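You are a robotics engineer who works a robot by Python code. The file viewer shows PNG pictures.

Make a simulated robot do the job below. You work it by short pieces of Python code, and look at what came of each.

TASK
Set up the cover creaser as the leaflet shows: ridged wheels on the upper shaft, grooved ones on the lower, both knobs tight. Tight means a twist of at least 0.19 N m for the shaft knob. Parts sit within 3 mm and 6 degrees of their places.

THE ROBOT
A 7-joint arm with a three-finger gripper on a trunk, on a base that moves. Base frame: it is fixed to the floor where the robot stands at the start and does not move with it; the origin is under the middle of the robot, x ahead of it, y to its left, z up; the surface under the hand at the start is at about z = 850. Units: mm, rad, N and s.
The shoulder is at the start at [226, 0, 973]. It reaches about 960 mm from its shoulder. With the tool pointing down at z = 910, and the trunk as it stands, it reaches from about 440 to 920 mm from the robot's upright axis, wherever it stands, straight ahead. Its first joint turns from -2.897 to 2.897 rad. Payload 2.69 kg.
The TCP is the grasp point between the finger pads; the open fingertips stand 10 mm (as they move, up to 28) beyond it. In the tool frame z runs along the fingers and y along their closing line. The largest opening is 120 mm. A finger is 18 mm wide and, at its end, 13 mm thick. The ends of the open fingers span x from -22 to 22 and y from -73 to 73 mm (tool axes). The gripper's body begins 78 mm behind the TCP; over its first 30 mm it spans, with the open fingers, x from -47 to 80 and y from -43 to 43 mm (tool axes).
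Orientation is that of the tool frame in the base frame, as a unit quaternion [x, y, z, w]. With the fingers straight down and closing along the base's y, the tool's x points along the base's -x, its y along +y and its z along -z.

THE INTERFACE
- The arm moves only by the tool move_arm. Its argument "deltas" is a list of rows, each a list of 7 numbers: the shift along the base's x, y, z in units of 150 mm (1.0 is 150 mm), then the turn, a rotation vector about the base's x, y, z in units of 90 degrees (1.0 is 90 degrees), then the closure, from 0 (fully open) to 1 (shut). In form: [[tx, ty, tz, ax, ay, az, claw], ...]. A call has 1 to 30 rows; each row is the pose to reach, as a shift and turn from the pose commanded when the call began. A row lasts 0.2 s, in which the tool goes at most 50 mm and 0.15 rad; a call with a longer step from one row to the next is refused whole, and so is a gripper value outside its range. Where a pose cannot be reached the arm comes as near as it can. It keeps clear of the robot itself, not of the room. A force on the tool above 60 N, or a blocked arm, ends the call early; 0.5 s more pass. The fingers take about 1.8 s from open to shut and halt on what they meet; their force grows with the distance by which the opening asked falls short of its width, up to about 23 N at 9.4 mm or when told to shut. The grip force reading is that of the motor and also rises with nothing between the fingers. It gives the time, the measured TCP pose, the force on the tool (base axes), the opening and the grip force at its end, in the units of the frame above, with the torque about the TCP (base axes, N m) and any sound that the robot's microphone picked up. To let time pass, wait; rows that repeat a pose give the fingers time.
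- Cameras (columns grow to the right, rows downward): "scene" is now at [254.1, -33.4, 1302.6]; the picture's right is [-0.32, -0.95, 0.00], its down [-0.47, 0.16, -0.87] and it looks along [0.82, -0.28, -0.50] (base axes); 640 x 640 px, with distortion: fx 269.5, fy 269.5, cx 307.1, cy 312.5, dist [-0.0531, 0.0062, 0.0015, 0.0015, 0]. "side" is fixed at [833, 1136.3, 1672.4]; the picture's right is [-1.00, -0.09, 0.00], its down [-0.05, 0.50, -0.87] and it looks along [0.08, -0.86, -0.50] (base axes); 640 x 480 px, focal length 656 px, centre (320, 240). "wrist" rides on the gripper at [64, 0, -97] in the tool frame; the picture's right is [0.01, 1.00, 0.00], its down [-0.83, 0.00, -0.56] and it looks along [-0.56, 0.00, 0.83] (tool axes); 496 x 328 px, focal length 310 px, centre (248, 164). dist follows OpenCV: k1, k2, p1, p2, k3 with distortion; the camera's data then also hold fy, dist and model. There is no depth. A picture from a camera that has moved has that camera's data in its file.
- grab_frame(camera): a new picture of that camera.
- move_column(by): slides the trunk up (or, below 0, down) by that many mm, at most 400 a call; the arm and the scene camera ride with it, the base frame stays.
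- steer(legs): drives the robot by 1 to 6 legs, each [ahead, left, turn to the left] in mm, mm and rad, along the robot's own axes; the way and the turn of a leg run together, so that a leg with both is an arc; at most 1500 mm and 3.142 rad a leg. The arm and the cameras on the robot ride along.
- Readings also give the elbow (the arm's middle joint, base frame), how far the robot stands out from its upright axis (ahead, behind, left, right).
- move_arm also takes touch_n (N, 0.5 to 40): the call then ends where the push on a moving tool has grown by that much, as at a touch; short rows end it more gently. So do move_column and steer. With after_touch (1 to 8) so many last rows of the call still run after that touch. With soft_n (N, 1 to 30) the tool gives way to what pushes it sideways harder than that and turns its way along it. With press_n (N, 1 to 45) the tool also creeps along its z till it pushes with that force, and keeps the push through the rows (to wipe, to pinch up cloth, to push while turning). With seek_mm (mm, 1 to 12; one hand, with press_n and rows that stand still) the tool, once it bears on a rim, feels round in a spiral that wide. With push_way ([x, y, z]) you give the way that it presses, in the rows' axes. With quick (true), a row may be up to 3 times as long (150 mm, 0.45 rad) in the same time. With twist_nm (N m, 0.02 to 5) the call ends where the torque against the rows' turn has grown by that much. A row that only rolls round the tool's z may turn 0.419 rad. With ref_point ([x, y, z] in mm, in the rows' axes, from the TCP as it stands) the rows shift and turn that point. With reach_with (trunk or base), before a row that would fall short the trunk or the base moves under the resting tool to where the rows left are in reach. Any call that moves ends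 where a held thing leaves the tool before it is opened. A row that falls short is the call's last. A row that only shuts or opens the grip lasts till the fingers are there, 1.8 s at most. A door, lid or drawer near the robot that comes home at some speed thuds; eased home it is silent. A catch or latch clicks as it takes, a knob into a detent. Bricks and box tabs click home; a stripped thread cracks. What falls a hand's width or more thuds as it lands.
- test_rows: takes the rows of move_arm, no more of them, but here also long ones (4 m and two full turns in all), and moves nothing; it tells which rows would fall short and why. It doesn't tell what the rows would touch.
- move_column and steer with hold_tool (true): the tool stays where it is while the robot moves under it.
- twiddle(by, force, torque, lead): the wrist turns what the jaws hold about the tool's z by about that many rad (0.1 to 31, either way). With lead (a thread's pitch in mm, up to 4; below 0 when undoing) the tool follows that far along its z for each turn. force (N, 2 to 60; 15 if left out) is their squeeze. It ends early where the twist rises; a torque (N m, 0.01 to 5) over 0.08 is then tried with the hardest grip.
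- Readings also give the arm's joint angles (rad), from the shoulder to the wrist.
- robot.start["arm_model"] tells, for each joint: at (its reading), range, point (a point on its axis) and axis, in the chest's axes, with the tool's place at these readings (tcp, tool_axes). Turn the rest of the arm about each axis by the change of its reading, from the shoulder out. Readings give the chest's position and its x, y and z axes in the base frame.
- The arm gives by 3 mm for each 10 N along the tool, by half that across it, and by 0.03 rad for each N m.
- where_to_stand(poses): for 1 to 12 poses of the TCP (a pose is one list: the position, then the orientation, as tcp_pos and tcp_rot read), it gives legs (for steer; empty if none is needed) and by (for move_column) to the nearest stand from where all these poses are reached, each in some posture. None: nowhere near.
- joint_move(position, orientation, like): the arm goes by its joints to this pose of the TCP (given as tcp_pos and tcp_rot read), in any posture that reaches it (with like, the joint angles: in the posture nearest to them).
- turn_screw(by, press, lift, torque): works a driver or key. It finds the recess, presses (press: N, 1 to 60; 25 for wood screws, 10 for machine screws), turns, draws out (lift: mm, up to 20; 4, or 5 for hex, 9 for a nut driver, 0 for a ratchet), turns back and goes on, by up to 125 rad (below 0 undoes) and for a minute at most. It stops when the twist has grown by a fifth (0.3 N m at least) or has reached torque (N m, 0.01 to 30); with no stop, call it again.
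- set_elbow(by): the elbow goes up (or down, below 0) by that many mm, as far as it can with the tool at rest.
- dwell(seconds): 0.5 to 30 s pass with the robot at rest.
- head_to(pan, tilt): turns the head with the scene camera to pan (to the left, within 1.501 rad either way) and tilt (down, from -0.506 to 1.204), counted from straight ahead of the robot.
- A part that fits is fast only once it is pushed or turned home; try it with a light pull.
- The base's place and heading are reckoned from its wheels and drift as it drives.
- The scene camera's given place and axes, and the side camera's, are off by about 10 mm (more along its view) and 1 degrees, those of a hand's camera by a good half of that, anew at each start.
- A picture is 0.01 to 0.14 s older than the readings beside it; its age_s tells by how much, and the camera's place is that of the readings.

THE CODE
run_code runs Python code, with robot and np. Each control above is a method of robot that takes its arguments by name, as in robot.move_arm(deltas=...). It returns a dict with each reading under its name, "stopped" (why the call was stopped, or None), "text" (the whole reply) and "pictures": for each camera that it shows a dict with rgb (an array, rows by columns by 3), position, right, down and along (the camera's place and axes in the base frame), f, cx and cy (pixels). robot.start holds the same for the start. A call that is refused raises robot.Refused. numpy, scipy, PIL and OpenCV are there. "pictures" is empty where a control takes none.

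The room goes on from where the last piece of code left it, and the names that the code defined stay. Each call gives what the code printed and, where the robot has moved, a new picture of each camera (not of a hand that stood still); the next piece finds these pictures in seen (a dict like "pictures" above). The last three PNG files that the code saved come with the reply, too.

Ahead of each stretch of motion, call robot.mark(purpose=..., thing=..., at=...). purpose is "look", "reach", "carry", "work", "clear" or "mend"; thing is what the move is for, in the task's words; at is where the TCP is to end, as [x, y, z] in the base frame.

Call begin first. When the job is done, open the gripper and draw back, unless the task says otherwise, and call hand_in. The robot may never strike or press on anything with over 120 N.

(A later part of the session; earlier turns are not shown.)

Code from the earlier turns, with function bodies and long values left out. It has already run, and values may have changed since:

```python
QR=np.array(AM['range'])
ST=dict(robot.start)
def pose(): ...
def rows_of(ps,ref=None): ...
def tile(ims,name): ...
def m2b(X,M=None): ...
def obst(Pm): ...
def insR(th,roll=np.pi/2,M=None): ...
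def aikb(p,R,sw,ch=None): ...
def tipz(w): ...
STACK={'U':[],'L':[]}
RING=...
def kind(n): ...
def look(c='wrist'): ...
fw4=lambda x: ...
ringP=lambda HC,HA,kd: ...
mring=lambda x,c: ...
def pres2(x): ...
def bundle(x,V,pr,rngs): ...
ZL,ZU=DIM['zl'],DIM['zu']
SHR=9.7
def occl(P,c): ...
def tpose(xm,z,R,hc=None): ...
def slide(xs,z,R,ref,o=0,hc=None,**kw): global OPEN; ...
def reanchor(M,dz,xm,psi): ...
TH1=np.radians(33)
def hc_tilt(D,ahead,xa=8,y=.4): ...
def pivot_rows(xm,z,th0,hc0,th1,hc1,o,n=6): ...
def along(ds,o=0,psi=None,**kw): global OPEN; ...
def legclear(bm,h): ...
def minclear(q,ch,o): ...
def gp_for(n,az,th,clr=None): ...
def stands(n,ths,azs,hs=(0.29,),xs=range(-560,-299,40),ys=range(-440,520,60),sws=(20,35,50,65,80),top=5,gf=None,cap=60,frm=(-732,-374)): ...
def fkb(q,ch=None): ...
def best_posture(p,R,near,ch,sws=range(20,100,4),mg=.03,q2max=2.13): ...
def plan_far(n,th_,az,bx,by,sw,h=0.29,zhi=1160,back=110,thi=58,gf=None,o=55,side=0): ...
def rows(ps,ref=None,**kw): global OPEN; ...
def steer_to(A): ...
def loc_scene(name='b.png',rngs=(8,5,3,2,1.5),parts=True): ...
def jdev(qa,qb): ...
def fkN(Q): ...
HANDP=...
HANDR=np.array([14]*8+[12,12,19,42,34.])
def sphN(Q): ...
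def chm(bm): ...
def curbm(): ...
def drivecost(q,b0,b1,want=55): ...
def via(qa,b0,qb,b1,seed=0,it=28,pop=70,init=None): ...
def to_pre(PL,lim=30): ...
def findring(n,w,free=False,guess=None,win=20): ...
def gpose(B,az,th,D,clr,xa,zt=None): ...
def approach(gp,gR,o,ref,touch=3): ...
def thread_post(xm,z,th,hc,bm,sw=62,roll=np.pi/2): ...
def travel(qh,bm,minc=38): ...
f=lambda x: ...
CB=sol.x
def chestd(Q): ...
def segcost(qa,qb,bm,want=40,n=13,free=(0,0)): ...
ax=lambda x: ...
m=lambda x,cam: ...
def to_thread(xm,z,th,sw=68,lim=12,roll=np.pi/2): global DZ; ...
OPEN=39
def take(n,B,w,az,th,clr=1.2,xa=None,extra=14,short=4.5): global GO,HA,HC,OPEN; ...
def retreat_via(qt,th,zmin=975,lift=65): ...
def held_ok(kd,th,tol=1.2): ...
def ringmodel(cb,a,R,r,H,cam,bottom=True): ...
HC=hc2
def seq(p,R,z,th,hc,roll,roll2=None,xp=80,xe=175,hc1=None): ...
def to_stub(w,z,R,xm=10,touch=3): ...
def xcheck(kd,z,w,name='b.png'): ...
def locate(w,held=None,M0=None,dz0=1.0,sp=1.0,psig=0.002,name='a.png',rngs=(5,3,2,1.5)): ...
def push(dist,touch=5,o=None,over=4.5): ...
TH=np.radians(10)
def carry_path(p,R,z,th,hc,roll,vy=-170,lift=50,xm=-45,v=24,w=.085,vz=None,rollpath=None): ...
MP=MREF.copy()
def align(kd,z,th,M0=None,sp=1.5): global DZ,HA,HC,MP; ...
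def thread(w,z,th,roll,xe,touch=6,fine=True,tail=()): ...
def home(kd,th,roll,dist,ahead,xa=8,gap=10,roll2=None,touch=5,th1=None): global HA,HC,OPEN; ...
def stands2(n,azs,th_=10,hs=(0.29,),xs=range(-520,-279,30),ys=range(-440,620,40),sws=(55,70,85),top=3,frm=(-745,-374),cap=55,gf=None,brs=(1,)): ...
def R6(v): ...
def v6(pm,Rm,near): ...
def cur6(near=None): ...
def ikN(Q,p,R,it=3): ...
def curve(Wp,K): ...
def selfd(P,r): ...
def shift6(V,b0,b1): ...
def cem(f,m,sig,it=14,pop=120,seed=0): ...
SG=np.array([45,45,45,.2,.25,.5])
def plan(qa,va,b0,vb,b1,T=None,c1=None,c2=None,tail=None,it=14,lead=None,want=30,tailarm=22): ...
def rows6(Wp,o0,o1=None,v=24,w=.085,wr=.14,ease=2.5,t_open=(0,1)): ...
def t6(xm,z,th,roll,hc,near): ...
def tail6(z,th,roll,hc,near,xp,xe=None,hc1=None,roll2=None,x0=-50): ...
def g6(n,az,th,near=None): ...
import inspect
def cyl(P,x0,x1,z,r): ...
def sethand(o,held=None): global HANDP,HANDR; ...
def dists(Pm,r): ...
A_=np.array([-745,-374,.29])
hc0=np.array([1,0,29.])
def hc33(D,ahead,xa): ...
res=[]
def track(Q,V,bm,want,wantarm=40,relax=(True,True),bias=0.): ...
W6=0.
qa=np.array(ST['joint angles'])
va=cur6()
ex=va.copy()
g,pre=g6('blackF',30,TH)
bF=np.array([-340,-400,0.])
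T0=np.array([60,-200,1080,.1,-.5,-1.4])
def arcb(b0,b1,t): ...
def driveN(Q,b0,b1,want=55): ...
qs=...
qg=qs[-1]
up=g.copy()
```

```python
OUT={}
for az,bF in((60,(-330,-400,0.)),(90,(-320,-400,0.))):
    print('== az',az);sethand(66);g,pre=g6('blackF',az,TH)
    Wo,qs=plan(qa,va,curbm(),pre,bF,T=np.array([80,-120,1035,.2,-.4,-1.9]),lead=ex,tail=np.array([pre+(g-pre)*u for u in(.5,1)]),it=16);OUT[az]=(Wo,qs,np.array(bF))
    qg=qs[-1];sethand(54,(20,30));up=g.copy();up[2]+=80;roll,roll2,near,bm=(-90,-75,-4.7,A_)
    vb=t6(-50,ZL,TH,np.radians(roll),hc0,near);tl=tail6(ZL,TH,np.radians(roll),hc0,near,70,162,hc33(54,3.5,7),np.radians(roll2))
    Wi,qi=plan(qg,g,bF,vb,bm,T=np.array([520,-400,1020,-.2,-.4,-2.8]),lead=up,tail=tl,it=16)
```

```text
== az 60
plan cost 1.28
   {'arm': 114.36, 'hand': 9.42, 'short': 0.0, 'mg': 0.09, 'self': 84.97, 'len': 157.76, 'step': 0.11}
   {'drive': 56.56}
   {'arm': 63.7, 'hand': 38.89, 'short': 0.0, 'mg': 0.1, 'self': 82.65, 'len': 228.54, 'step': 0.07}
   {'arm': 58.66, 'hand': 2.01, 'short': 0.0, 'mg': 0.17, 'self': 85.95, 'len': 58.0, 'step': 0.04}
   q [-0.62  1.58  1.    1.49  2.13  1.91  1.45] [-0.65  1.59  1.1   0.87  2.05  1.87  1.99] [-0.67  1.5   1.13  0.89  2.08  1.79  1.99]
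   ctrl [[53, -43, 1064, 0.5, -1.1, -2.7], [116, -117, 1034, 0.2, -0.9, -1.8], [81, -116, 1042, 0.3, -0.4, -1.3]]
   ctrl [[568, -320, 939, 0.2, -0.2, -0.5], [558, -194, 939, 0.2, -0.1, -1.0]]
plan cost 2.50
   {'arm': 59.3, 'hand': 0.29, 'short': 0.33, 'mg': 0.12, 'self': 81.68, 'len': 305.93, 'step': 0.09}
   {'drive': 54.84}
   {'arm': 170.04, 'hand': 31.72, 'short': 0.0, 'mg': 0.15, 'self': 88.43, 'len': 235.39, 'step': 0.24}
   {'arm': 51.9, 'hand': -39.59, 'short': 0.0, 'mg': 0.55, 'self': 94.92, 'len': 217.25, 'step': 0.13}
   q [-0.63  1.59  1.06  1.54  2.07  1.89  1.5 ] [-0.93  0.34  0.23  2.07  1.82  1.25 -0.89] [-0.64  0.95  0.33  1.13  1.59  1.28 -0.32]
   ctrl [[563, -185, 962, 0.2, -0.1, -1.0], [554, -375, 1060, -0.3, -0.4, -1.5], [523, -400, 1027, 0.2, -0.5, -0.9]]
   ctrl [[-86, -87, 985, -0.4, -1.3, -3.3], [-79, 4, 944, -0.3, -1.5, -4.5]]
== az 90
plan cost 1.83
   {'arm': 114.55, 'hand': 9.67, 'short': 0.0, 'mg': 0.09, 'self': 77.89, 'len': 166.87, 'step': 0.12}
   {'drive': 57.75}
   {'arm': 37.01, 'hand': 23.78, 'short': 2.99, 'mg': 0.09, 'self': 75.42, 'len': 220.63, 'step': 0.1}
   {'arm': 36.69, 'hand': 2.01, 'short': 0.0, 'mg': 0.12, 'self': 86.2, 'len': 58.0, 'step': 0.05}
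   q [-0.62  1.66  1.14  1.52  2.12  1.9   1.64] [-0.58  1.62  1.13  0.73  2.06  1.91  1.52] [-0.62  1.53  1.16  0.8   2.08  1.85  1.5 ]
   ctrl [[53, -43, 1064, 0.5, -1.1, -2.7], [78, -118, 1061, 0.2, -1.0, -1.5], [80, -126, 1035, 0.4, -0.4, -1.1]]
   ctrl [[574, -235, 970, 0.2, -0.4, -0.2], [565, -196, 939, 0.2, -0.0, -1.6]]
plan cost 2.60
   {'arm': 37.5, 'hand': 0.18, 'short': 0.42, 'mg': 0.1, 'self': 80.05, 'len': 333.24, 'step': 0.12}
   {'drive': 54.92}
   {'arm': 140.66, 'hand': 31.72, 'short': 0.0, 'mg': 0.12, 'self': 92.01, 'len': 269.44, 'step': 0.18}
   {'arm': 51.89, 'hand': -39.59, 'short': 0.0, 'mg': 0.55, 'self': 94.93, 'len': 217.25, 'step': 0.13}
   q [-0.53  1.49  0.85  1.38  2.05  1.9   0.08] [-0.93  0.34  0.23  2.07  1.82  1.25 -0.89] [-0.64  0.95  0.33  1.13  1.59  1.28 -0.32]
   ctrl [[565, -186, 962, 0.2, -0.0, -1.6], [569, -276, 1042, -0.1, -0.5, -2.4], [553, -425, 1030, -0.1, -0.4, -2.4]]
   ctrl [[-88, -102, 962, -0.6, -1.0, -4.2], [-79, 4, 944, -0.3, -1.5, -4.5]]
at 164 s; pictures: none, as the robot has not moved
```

```python
SC=np.array([1/250,1/250,1/250,.6,.6,.25])
def plan(qa,va,b0,vb,b1,T=None,c1=None,c2=None,tail=None,it=22,lead=None,want=30,tailarm=22,pre=None,seed=0):
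    """rows from va to a travel pose T at stand b0, a drive to b1 (if T is given), rows on to vb; tail: further poses checked for reach and arm clearance"""
    b0=np.array(b0,float);b1=np.array(b1,float);drive=T is not None;lead=va[None] if lead is None else np.array([va,lead]);end=np.array([vb] if pre is None else [pre,vb])
    if drive: m=np.r_[(lead[-1]+T)/2 if c1 is None else c1,T,(shift6(np.array(T),b0,b1)+end[0])/2 if c2 is None else c2];sig=np.tile(SG,3)
    else: m=np.r_[lead[-1]*.65+end[0]*.35 if c1 is None else c1,lead[-1]*.3+end[0]*.7 if c2 is None else c2];sig=np.tile(SG,2)
    def ctrl(X):
        N=len(X);X=X.reshape(N,-1,6);L=np.tile(lead,(N,1,1));e=np.tile(end,(N,1,1))
        return (np.concatenate([L,X[:,:2]],1),np.concatenate([shift6(X[:,1:2],b0,b1),X[:,2:],e],1)) if drive else (np.concatenate([L,X,e],1),)
    def f(X,rep=False):
        W_=ctrl(X);Q=np.tile(qa,(len(X),1));Q,c,i1=track(Q,curve(W_[0],18 if drive else 28),b0,want,relax=(True,not drive));out=[i1];qs=[Q[0]]
        for w in W_: c=c+.5*np.linalg.norm(np.diff(w,axis=1)*SC,axis=2).sum(1)+.25*(np.linalg.norm(np.diff(w,2,axis=1)*SC,axis=2)**2).sum(1)
        if drive:
            cd,dd=driveN(Q,b0,b1);Q,c2_,i2=track(Q,curve(W_[1],18),b1,want,relax=(False,True));c=c+cd+c2_;out+=[{'drive':dd},i2];qs.append(Q[0])
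        if tail is not None:
            Q,c3,i3=track(Q,np.tile(tail,(len(X),1,1)),b1,-200,tailarm,relax=(False,False));c=c+c3;out.append(i3);qs.append(Q[0])
        if rep:
            np.set_printoptions(precision=2)
            for o in out: print('  ',{k:round(float(v[0]),2) for k,v in o.items()})
            print('   q',*qs);return qs
        return c
    x,c=cem(f,m,sig,it,seed=seed);print('plan cost %.2f'%c);qs=f(x[None],True);W_=[w[0] for w in ctrl(x[None])]
    for w in W_: print('   ctrl',[[round(float(v),1 if j>2 else None) for j,v in enumerate(a)] for a in w[1:]])
    return W_,qs
def tested(ps,ref=None):
    t=robot.test_rows(deltas=rows_of(ps,ref))['text'];assert t.startswith('every'),t
def drive(bm,minc=35):
    d=driveN(np.array(ST['joint angles'])[None],curbm(),np.array(bm,float))[1][0];print('drive clearance %.0f'%d);assert d>=minc
    bb=m2b([bm[0],bm[1],0]);r=steer_to((bb[0],bb[1],bm[2]+MP[2]));assert not r['stopped']
sethand(66);bF=np.array([-330,-400,0.]);g,pre=g6('blackF',60,TH)
Wo,qs=plan(qa,va,curbm(),pre,bF,T=np.array([80,-125,1035,.2,-.4,-1.5]),lead=ex,tail=np.array([pre+(g-pre)*u for u in(.5,1)]),it=26)
ps=[(*pose(),65)]+rows6(Wo[0],65,68,v=32,w=.11,wr=.14);print(len(ps));tested(ps)
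robot.mark(purpose='clear',thing='upper black roller',at=[float(v) for v in ps[-1][0]])
r=rows(ps,touch_n=None) if False else rows(ps)
STACK['U']=[(14,17),(20,27)]
```

```text
plan cost 2.26
   {'arm': 114.51, 'hand': 9.73, 'short': 0.0, 'mg': 0.09, 'self': 85.66, 'len': 150.08, 'step': 0.12}
   {'drive': 55.28}
   {'arm': 59.97, 'hand': 38.89, 'short': 0.0, 'mg': 0.09, 'self': 83.6, 'len': 213.89, 'step': 0.06}
   {'arm': 58.74, 'hand': 2.01, 'short': 0.0, 'mg': 0.17, 'self': 86.99, 'len': 58.0, 'step': 0.04}
   q [-0.62  1.57  1.01  1.52  2.18  1.92  1.4 ] [-0.65  1.58  1.08  0.87  2.07  1.88  1.99] [-0.67  1.49  1.11  0.89  2.1   1.8   1.99]
   ctrl [[53, -43, 1064, 0.5, -1.1, -2.7], [67, -88, 1045, 0.3, -0.8, -1.9], [81, -113, 1041, 0.4, -0.4, -1.4]]
   ctrl [[555, -281, 993, 0.2, -0.3, -1.1], [558, -194, 939, 0.2, -0.1, -1.0]]
16
stop: None | t 168.4 tcp [683.4, -435.9, 1040.7] F [-0.1, 0.4, -0.3] T [-0.02, 0.0, 0.03] w 67.6 ff 0.1
   q [-0.723, 1.763, 1.21, 1.539, 1.927, 1.744, 1.29] elbow [297.4, -339.0, 1108.0] base [-155.3, -654.4, 0.231] chest z 1026.7
    ["joints allow a turn about the tool's z of: [1.745, -4.363]"]
at 168 s; pictures: scene, wrist, side
```

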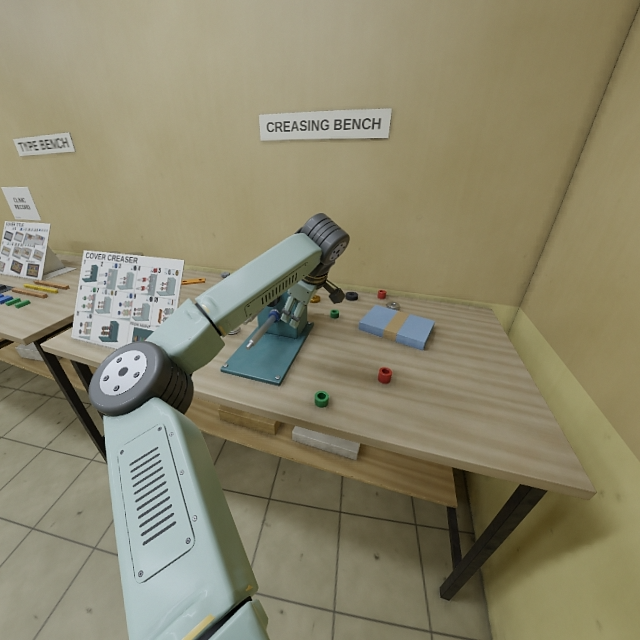

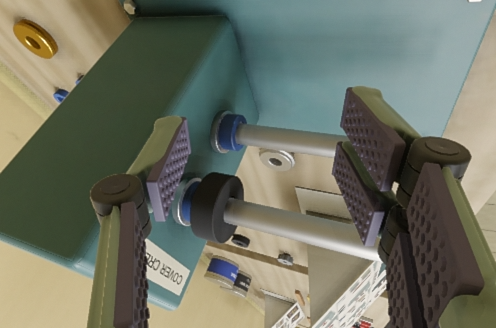

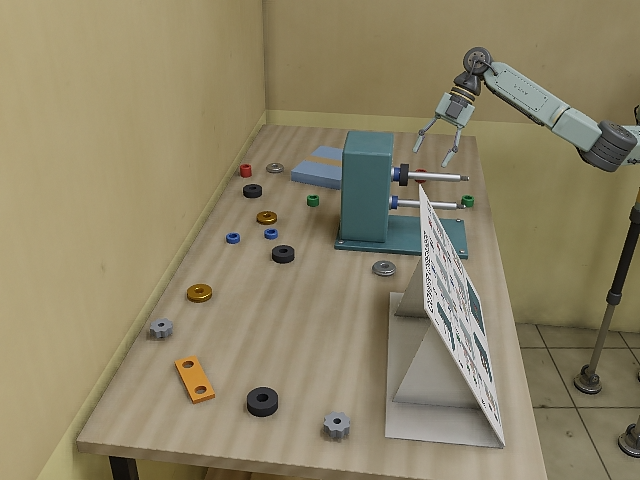

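```python
robot.mark(purpose='reach',thing='second black roller',at=[float(v) for v in m2b(g[:3])])
drive(bF);MP=loc_scene();print(curbm())
```

```text
drive clearance 56
stop: None | t 171.1 tcp [1117.3, -734.6, 1041.8] F [0.4, 0.2, 0.3] T [0.01, 0.0, 0.0] w 67.6 ff 0.0
   q [-0.723, 1.763, 1.21, 1.538, 1.927, 1.744, 1.29] elbow [778.4, -527.0, 1108.8] base [253.5, -700.0, -0.064] chest z 1026.2
  fit n 18 med|r| 0.08 inl 1.00
scene: machine [ 610.65  -316.411   -0.067] change [ 2.429  2.615 -0.007]
[-330.722 -406.595    0.003]
at 171 s; pictures: scene, wrist, side, b.png
```

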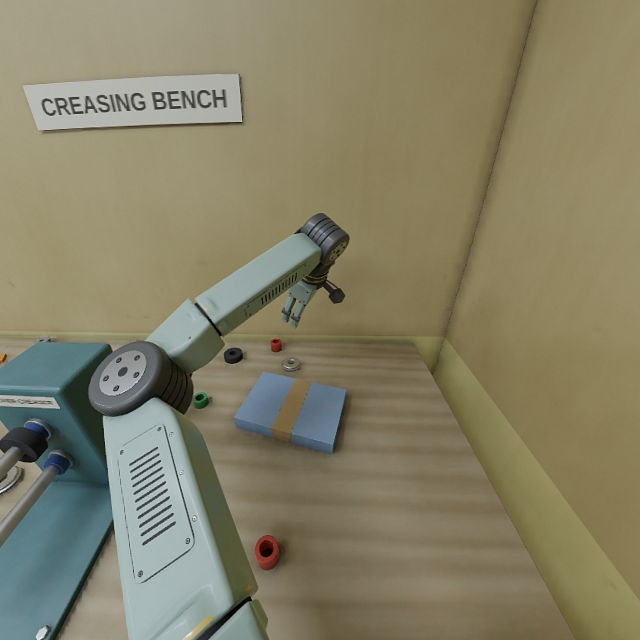

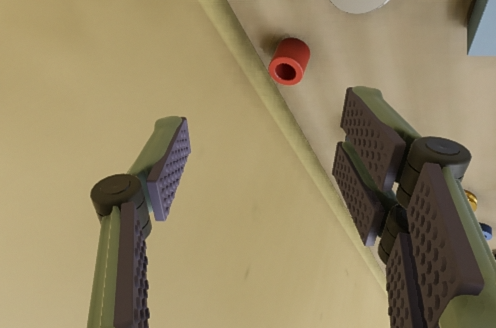

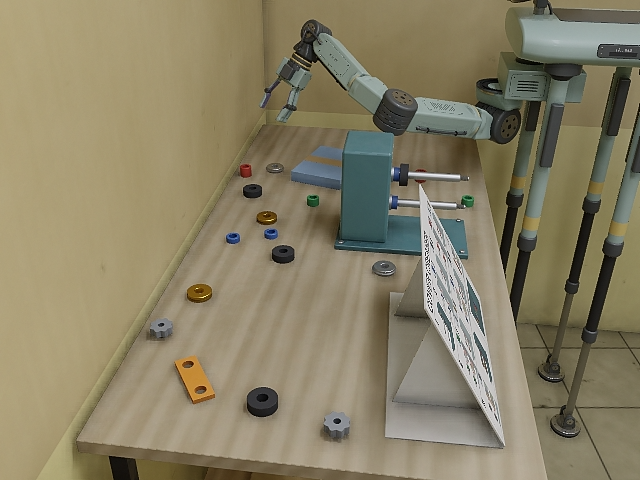

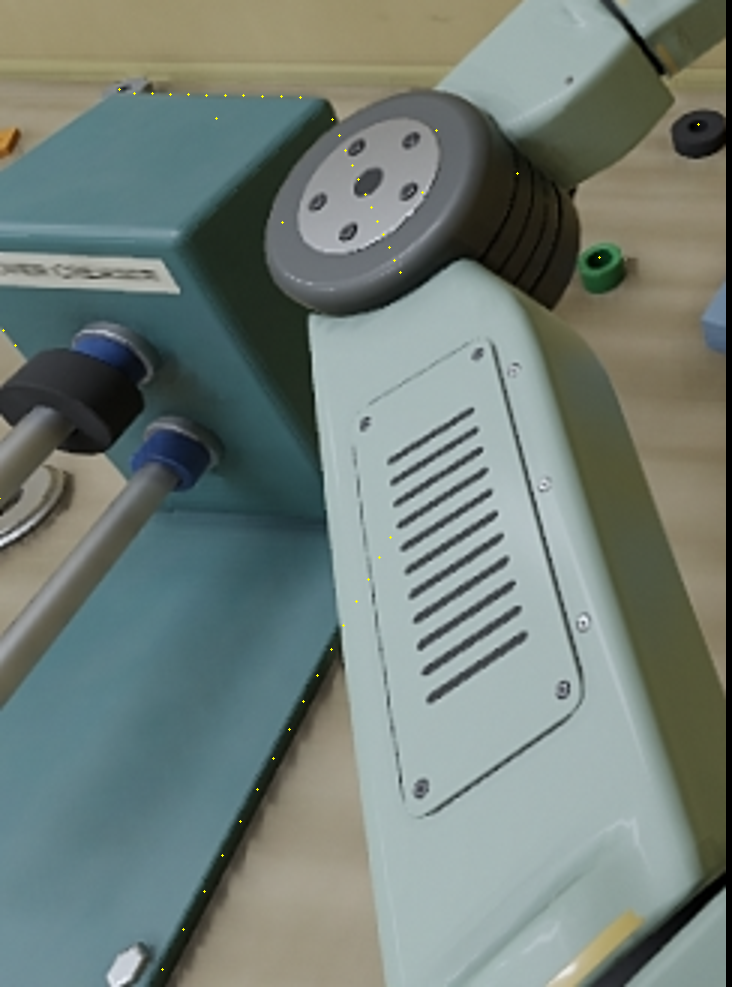

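```python
def curq(): return np.array(ST['joint angles'])
def to_pre(n,az,th=None,o=None,lead=None,it=14,v=32,g=None,c1=None,c2=None):
    th=TH if th is None else th;o=2*RING[kind(n)][0]+14 if o is None else o;sethand(o);va=cur6(RHO[0])
    g,pre=g6(n,az,th) if g is None else g
    W_,qs=plan(curq(),va,curbm(),pre,curbm(),lead=lead,tail=np.array([pre+(g-pre)*u for u in(.5,1)]),it=it,c1=c1,c2=c2)
    ps=rows6(W_[0],OPEN,o,v=v,w=.11);tested(ps);r=rows(ps);RHO[0]=pre[5];assert not r['stopped'];return look()
RHO=[-1.4]
w=to_pre('blackF',60);B,im=findring('blackF',w);tile([im],'a.png')
```

```text
plan cost 1.17
   {'arm': 59.38, 'hand': 38.03, 'short': 0.0, 'mg': 0.23, 'self': 63.13, 'len': 220.86, 'step': 0.05}
   {'arm': 58.32, 'hand': 2.2, 'short': 0.0, 'mg': 0.28, 'self': 74.87, 'len': 58.0, 'step': 0.04}
   q [-0.69  1.68  1.32  0.85  1.82  1.77  1.97] [-0.7   1.6   1.35  0.87  1.85  1.69  1.96]
   ctrl [[543, -326, 1009, 0.2, -0.3, -1.1], [549, -264, 973, 0.2, -0.2, -1.1], [558, -194, 939, 0.2, -0.1, -1.0]]
stop: None | t 173.6 tcp [1157.1, -546.8, 939.3] F [0.6, 0.0, 0.0] T [-0.03, 0.01, 0.01] w 67.6 ff 0.0
   q [-0.71, 1.696, 1.339, 0.888, 1.785, 1.766, 1.95] elbow [787.2, -527.2, 1081.4] base [254.0, -700.2, -0.066] chest z 1027.2
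    ["joints allow a turn about the tool's z of: [1.047, -5.061]"]
  fit n 76 med|r| 0.10 inl 0.99
blackF at [1162.28 -537.52   26.98    9.85   17.59  849.2 ] shift [-0.19 -2.04]
at 174 s; pictures: scene, wrist, side, a.png
```

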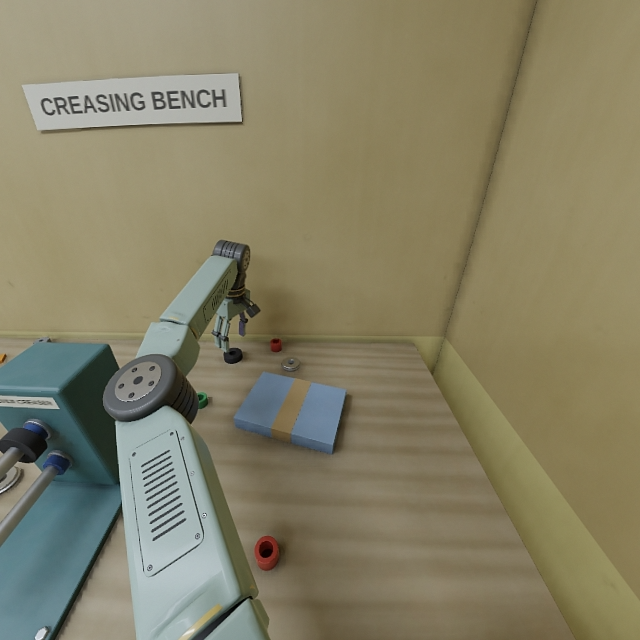

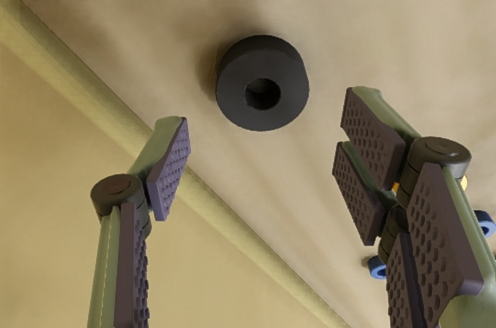

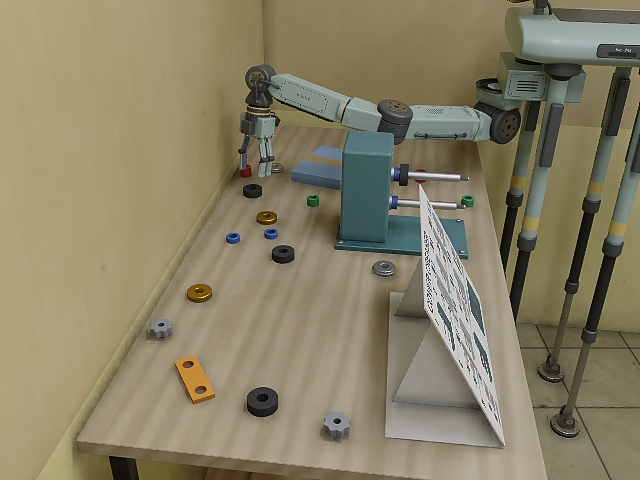

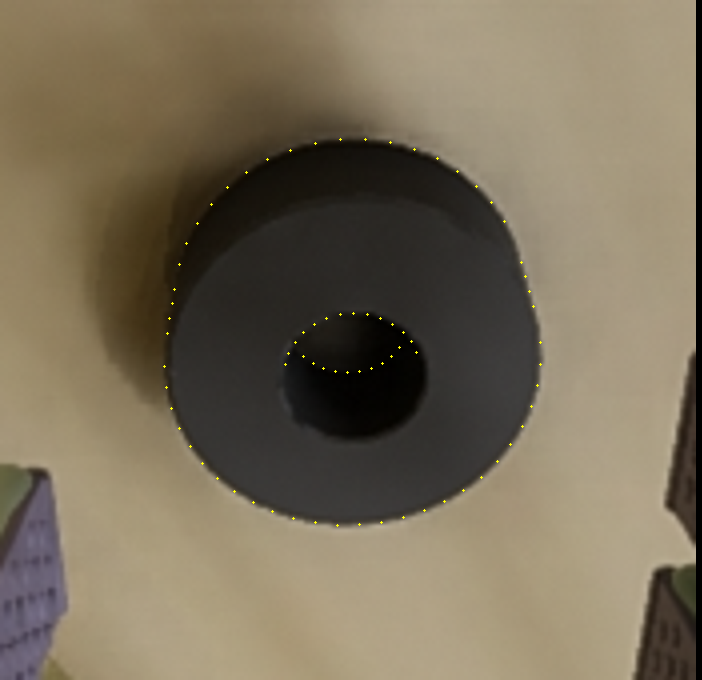

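```python
w,im=take('blackF',B,w,np.radians(60)+MP[2],TH,clr=1.5,xa=1,short=None);tile([im],'a.png')
```

```text
stop: None | t 176.4 tcp [1160.4, -539.7, 883.3] F [0.5, -0.3, 0.6] T [0.03, -0.02, -0.01] w 53.4 ff 22.3
   q [-0.723, 1.611, 1.354, 0.911, 1.838, 1.709, 1.939] elbow [787.7, -519.3, 1045.6] base [254.0, -700.1, -0.066] chest z 1026.8
    ["joints allow a turn about the tool's z of: [1.047, -5.061]"]
  fit n 61 med|r| 0.12 inl 0.95
in hand [ 2.011  0.289 32.019] d [ 0.117  0.289 -0.149] tilt [0.154 0.466]
at 176 s; pictures: scene, wrist, side, a.png
```

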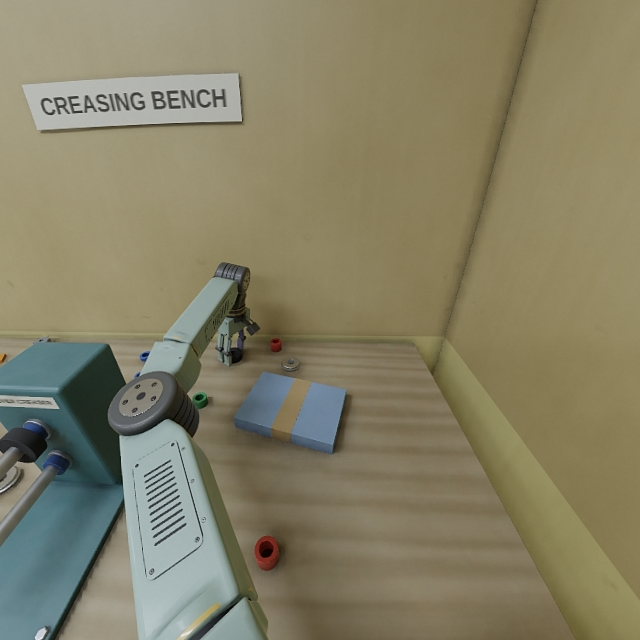

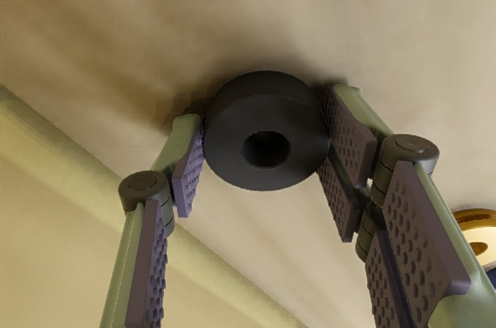

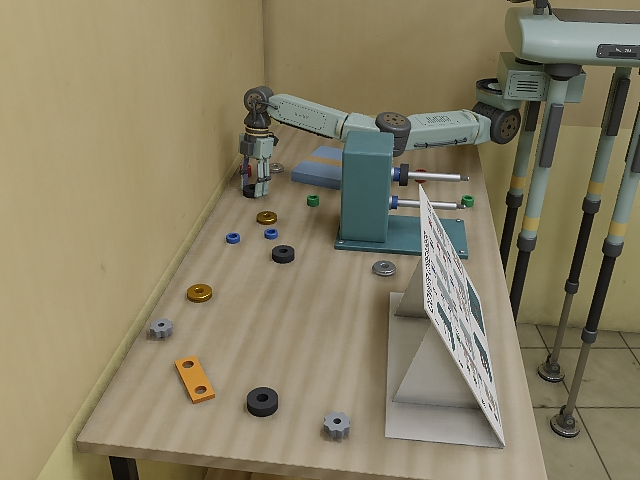

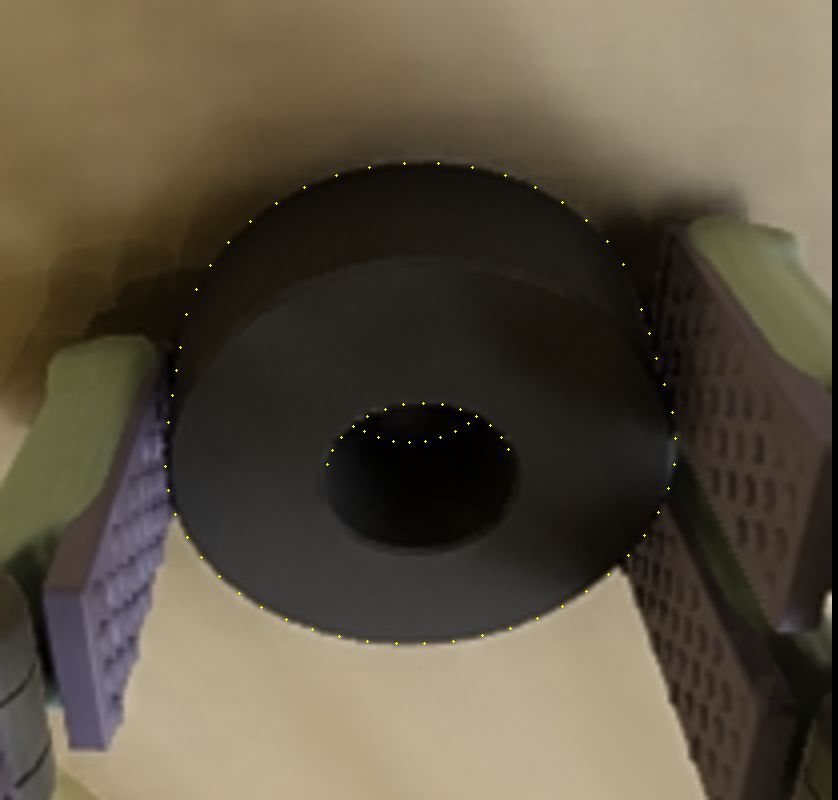

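```python
def heldhand(kd): R_,_,H_=RING[kd];sethand(2*R_,(H_+2,np.hypot(R_,H_/2+1)))
def plan_in(kd,z,roll,near,bm,T=None,xp=70,xe=None,hc1=None,roll2=None,lift=80,th=None,it=24,**kw):
    th=TH if th is None else th;heldhand(kd);va=cur6(RHO[0]);up=None
    if lift: up=va.copy();up[2]+=lift
    vb=t6(-50,z,th,np.radians(roll),HC,near);tl=tail6(z,th,np.radians(roll),HC,near,xp,xe,hc1,None if roll2 is None else np.radians(roll2))
    return plan(curq(),va,curbm(),vb,curbm() if T is None else bm,T=None if T is None else np.array(T,float),lead=up,tail=tl,it=it,**kw)
def carry(Wp,v=24,w=.08,wr=.14):
    ps=rows6(Wp,0,0,v=v,w=w,wr=wr);print('rows',len(ps));assert len(ps)<=30;tested(ps);r=rows(ps);RHO[0]=Wp[-1][5];assert not r['stopped'];return r
Wi,qi=plan_in('black',ZL,-85,-4.6,A_,T=[520,-400,1020,-.2,-.5,-2.6],xe=162,hc1=hc33(54,3.5,7),roll2=-80)
```

```text
plan cost 3.62
   {'arm': 57.9, 'hand': 2.37, 'short': 0.0, 'mg': 0.1, 'self': 62.21, 'len': 260.39, 'step': 0.06}
   {'drive': 54.97}
   {'arm': 182.8, 'hand': 30.25, 'short': 0.0, 'mg': 0.16, 'self': 56.29, 'len': 169.79, 'step': 0.2}
   {'arm': 51.7, 'hand': -38.39, 'short': 0.0, 'mg': 0.54, 'self': 64.0, 'len': 217.69, 'step': 0.13}
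   q [-0.73  1.75  1.24  1.48  1.76  1.91  1.53] [-1.32  0.41  0.69  2.08  1.75  1.11 -0.85] [-0.79  1.    0.63  1.11  1.31  1.13 -0.33]
   ctrl [[563, -186, 963, 0.2, -0.1, -1.0], [538, -260, 982, 0.2, -0.1, -1.0], [486, -363, 1010, 0.2, -0.2, -0.9]]
   ctrl [[-68, -70, 977, -0.2, -0.9, -2.7], [-82, 4, 944, -0.3, -1.5, -4.5]]
at 176 s; pictures: none, as the robot has not moved
```

```python
src=inspect.getsource(plan).replace("**2).sum(1)\n","**2).sum(1)+1.5*np.clip(np.abs(np.diff(w[:,:,5],axis=1)).sum(1)-2.4,0,None)\n")
assert '2.4' in src;PLAN_SRC=src;exec(src)
Wi,qi=plan_in('black',ZL,-85,-4.6,A_,T=[500,-380,1020,-.1,-.4,-2.5],xe=162,hc1=hc33(54,3.5,7),roll2=-80)
robot.mark(purpose='carry',thing='second black roller to the lower shaft',at=[float(v) for v in m2b(Wi[1][-1][:3])])
carry(Wi[0]);ok,im=held_ok('black',TH);print(ok);tile([im],'a.png')
if ok: RHO[0]-=A_[2]-curbm()[2];drive(A_);MP=loc_scene();print(curbm())
```

```text
plan cost 3.65
   {'arm': 57.92, 'hand': 2.42, 'short': 0.0, 'mg': 0.09, 'self': 62.9, 'len': 273.13, 'step': 0.15}
   {'drive': 55.1}
   {'arm': 190.33, 'hand': 30.69, 'short': 0.0, 'mg': 0.14, 'self': 57.21, 'len': 183.58, 'step': 0.18}
   {'arm': 51.7, 'hand': -38.39, 'short': 0.0, 'mg': 0.54, 'self': 64.02, 'len': 217.69, 'step': 0.13}
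   q [-0.74  1.74  1.19  1.57  1.85  1.92  0.6 ] [-1.32  0.41  0.69  2.08  1.75  1.12 -0.85] [-0.79  1.    0.63  1.11  1.31  1.13 -0.33]
   ctrl [[563, -186, 963, 0.2, -0.1, -1.0], [540, -275, 990, 0.2, -0.2, -1.4], [485, -370, 1031, 0.3, -0.3, -1.8]]
   ctrl [[-67, -73, 987, -0.0, -1.0, -3.5], [-82, 4, 944, -0.3, -1.5, -4.5]]
rows 15
stop: None | t 179.8 tcp [1069.6, -717.1, 1030.5] F [0.4, 0.6, -0.3] T [-0.02, 0.02, -0.02] w 53.4 ff 22.2
   q [-0.787, 1.871, 1.293, 1.587, 1.703, 1.805, 0.565] elbow [759.6, -512.6, 1138.1] base [254.0, -700.2, -0.066] chest z 1023.7
    ["joints allow a turn about the tool's z of: [2.443, -3.491]"]
  fit n 64 med|r| 0.12 inl 0.97
in hand [ 1.33   0.344 32.942] d [-0.681  0.056  0.923] tilt [-0.11  -0.745]
held: edge points 61
True
drive clearance 62
stop: None | t 182.4 tcp [634.6, -430.5, 1029.6] F [0.4, 0.9, -0.5] T [0.0, 0.02, -0.06] w 53.4 ff 22.4
   q [-0.785, 1.871, 1.293, 1.585, 1.703, 1.805, 0.565] elbow [279.8, -324.5, 1138.1] base [-153.0, -639.1, 0.216] chest z 1023.4
  fit n 46 med|r| 0.07 inl 1.00
scene: machine [ 612.22  -321.383   -0.065] change [ 1.57  -4.972  0.002]
[-742.926 -366.833    0.281]
at 182 s; pictures: scene, wrist, side, a.png, b.png
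```

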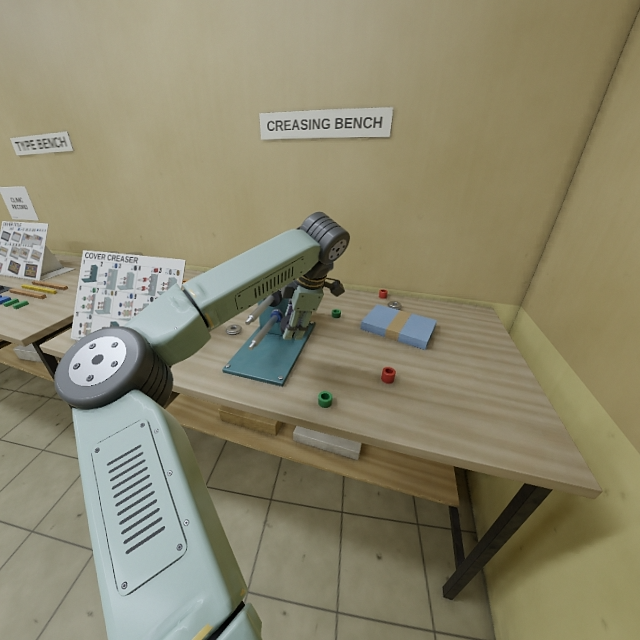

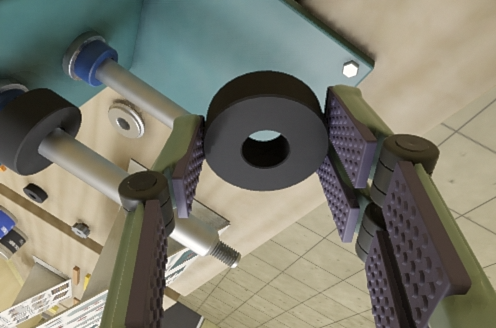

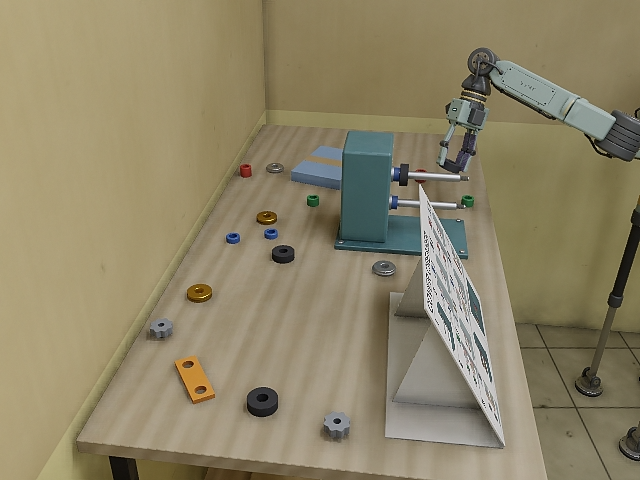

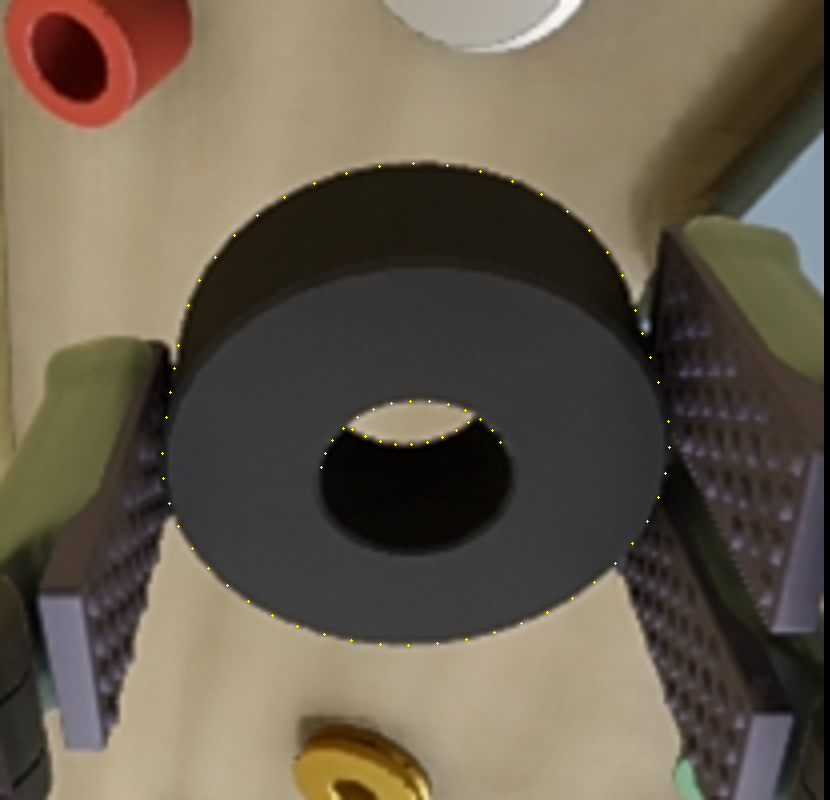

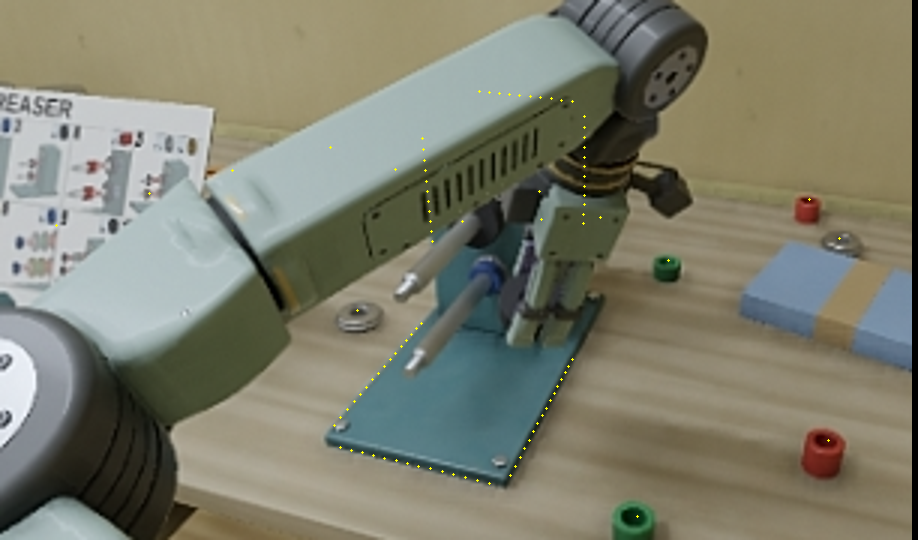

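```python
w=look();M1,dz1=locate(w,'black',sp=6,psig=.01,name='c.png');print(dz1)
if np.abs(M1-MP)[:2].max()<6: MP=M1
Wi,qi=plan_in('black',ZL,-85,-4.6,A_,lift=0,xe=162,hc1=hc33(54,3.5,7),roll2=-80)
carry(Wi[0]);w=align('black',ZL,TH)
```

```text
fit n 37 med|r| 0.11 inl 0.86
machine [ 613.57  -323.802   -0.066   -0.045] change [ 1.35  -2.419 -0.001]
-0.04468623498001144
plan cost 2.25
   {'arm': 190.45, 'hand': 30.02, 'short': 0.0, 'mg': 0.26, 'self': 26.39, 'len': 187.38, 'step': 0.11}
   {'arm': 55.11, 'hand': -38.39, 'short': 0.0, 'mg': 0.52, 'self': 37.54, 'len': 217.69, 'step': 0.13}
   q [-1.55  0.51  0.98  2.1   1.7   0.98 -0.89] [-0.87  1.04  0.79  1.15  1.19  1.04 -0.32]
   ctrl [[-28, -81, 1002, 0.1, -0.7, -2.8], [-67, -43, 978, -0.1, -1.1, -3.6], [-82, 4, 944, -0.3, -1.5, -4.5]]
rows 24
stop: None | t 187.7 tcp [530.7, -314.5, 944.2] F [-0.6, -0.3, -0.1] T [0.03, 0.02, 0.01] w 53.4 ff 22.7
   q [-1.545, 0.497, 0.949, 2.124, 1.709, 0.997, -0.909] elbow [58.4, -397.2, 718.3] base [-152.8, -643.8, 0.218] chest z 1023.9
    ["joints allow a turn about the tool's z of: [3.84, -2.094]"]
  fit n 62 med|r| 0.11 inl 0.97
in hand [ 1.514  0.332 32.933] d [-0.497  0.043  0.913] tilt [ 0.27  -0.762]
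  fit n 66 med|r| 0.29 inl 0.79
machine [ 612.667 -323.337   -0.066    0.712] change [-0.903  0.465  0.   ]
ring face [-48.926  -1.117  -1.102]
at 188 s; pictures: scene, wrist, side, c.png, a.png, b.png
```

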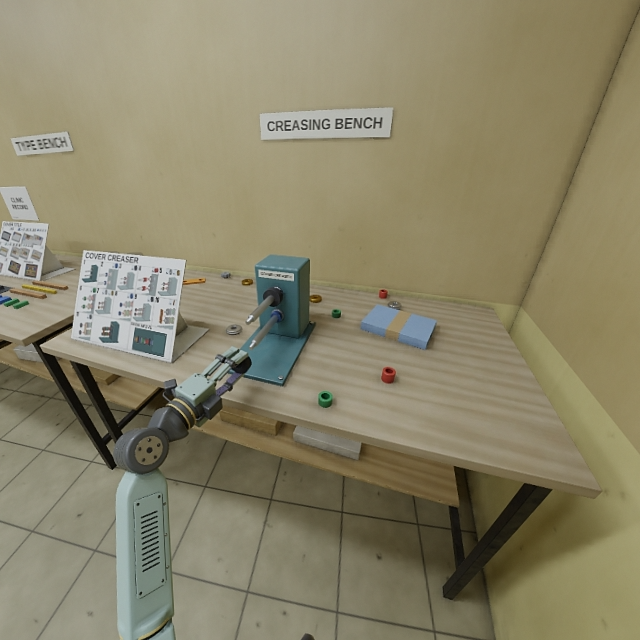

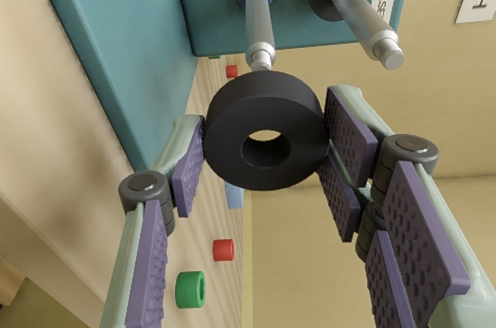

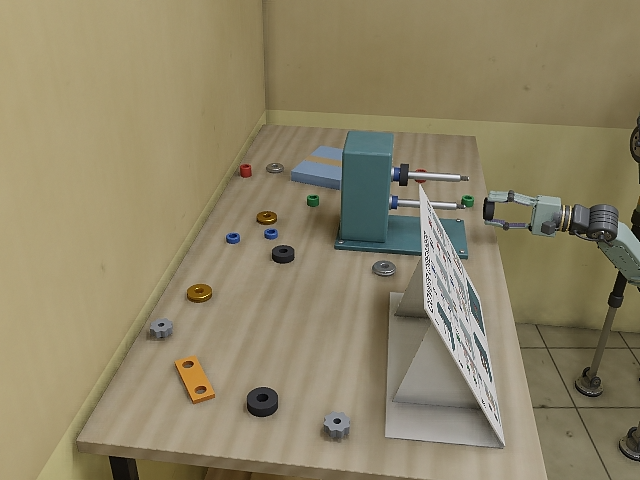

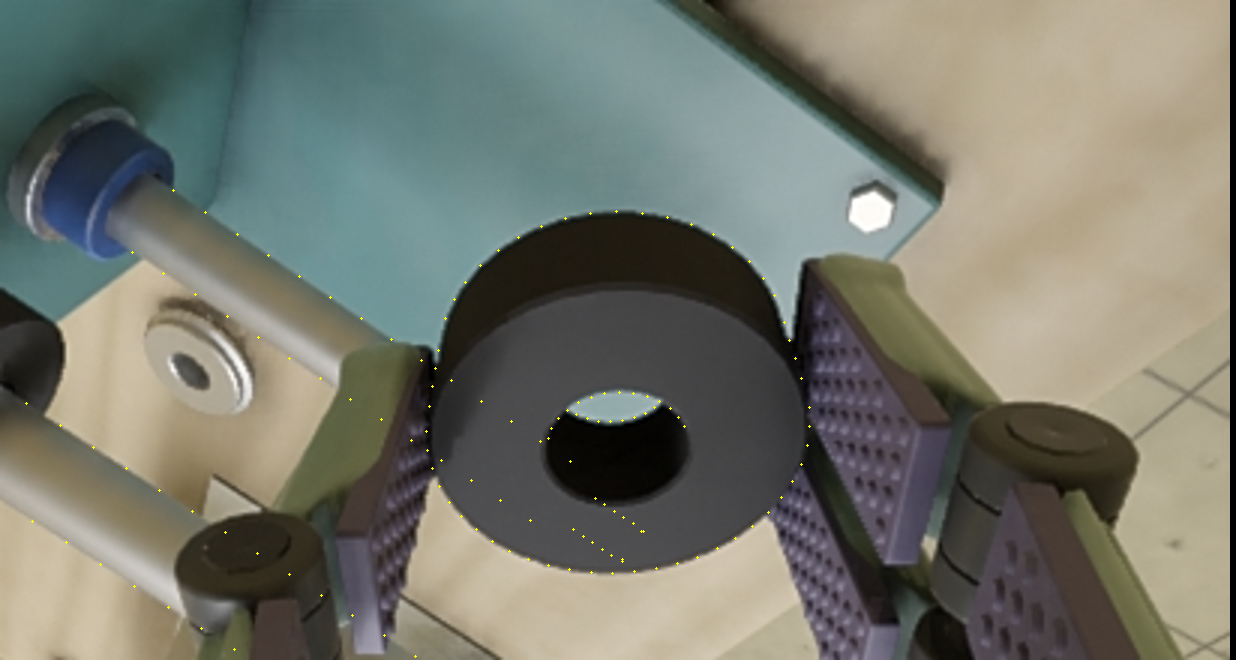

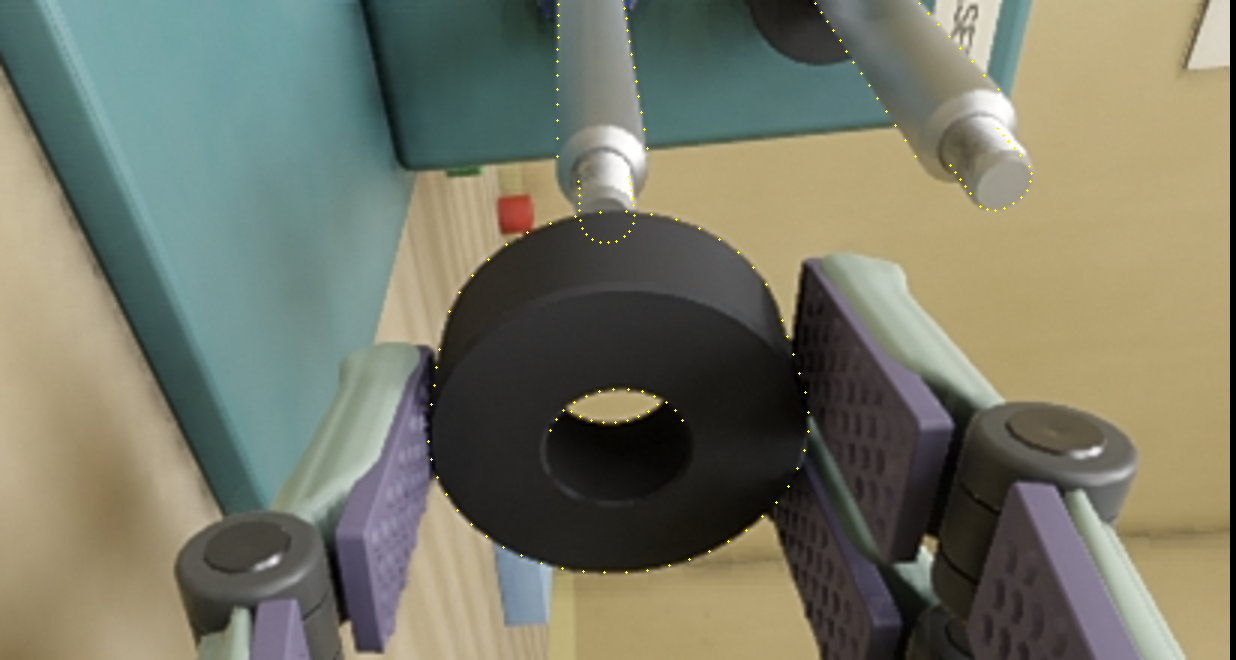

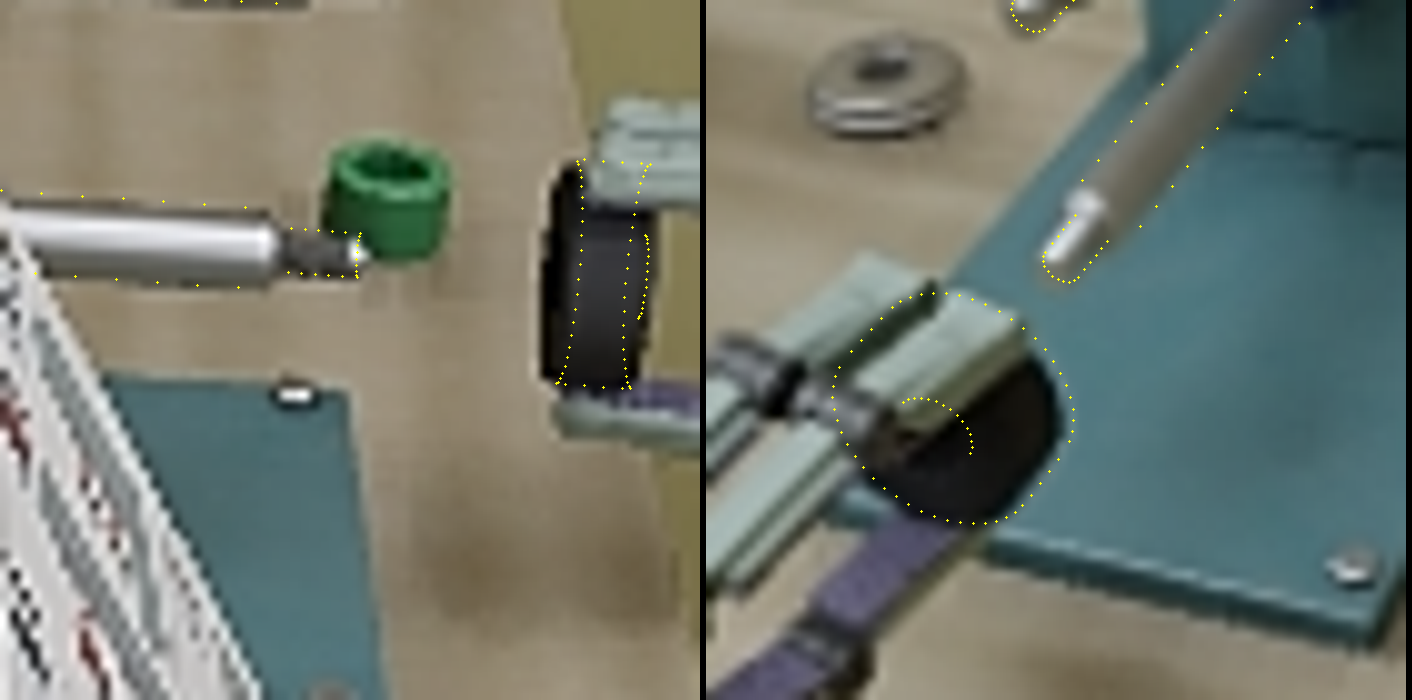

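```python
robot.mark(purpose='work',thing='slide black roller onto the lower shaft',at=[float(v) for v in tpose(70,ZL,insR(TH,np.radians(-85)))])
r,xm=thread(w,ZL,TH,np.radians(-85),70,touch=8)
```

```text
stop: stopped in row 10: the force on the tool changed by as much as was asked; the commanded pose now lies on the row's line, as far along as the tool got | t 191.8 tcp [600.6, -317.0, 945.8] F [0.2, -0.2, -1.6] T [0.01, 0.02, 0.03] w 52.9 ff 22.4
   q [-1.36, 0.611, 0.935, 1.981, 1.763, 0.864, -0.941] elbow [96.8, -366.1, 741.1] base [-152.7, -643.8, 0.216] chest z 1023.9
    ["joints allow a turn about the tool's z of: [4.014, -2.094]", "stopped in row 10: the force on the tool changed by as much as was asked; the commanded pose now lies on the row's line, as far along as the tool got"]
ring face at 20.2
at 192 s; pictures: scene, wrist, side
```

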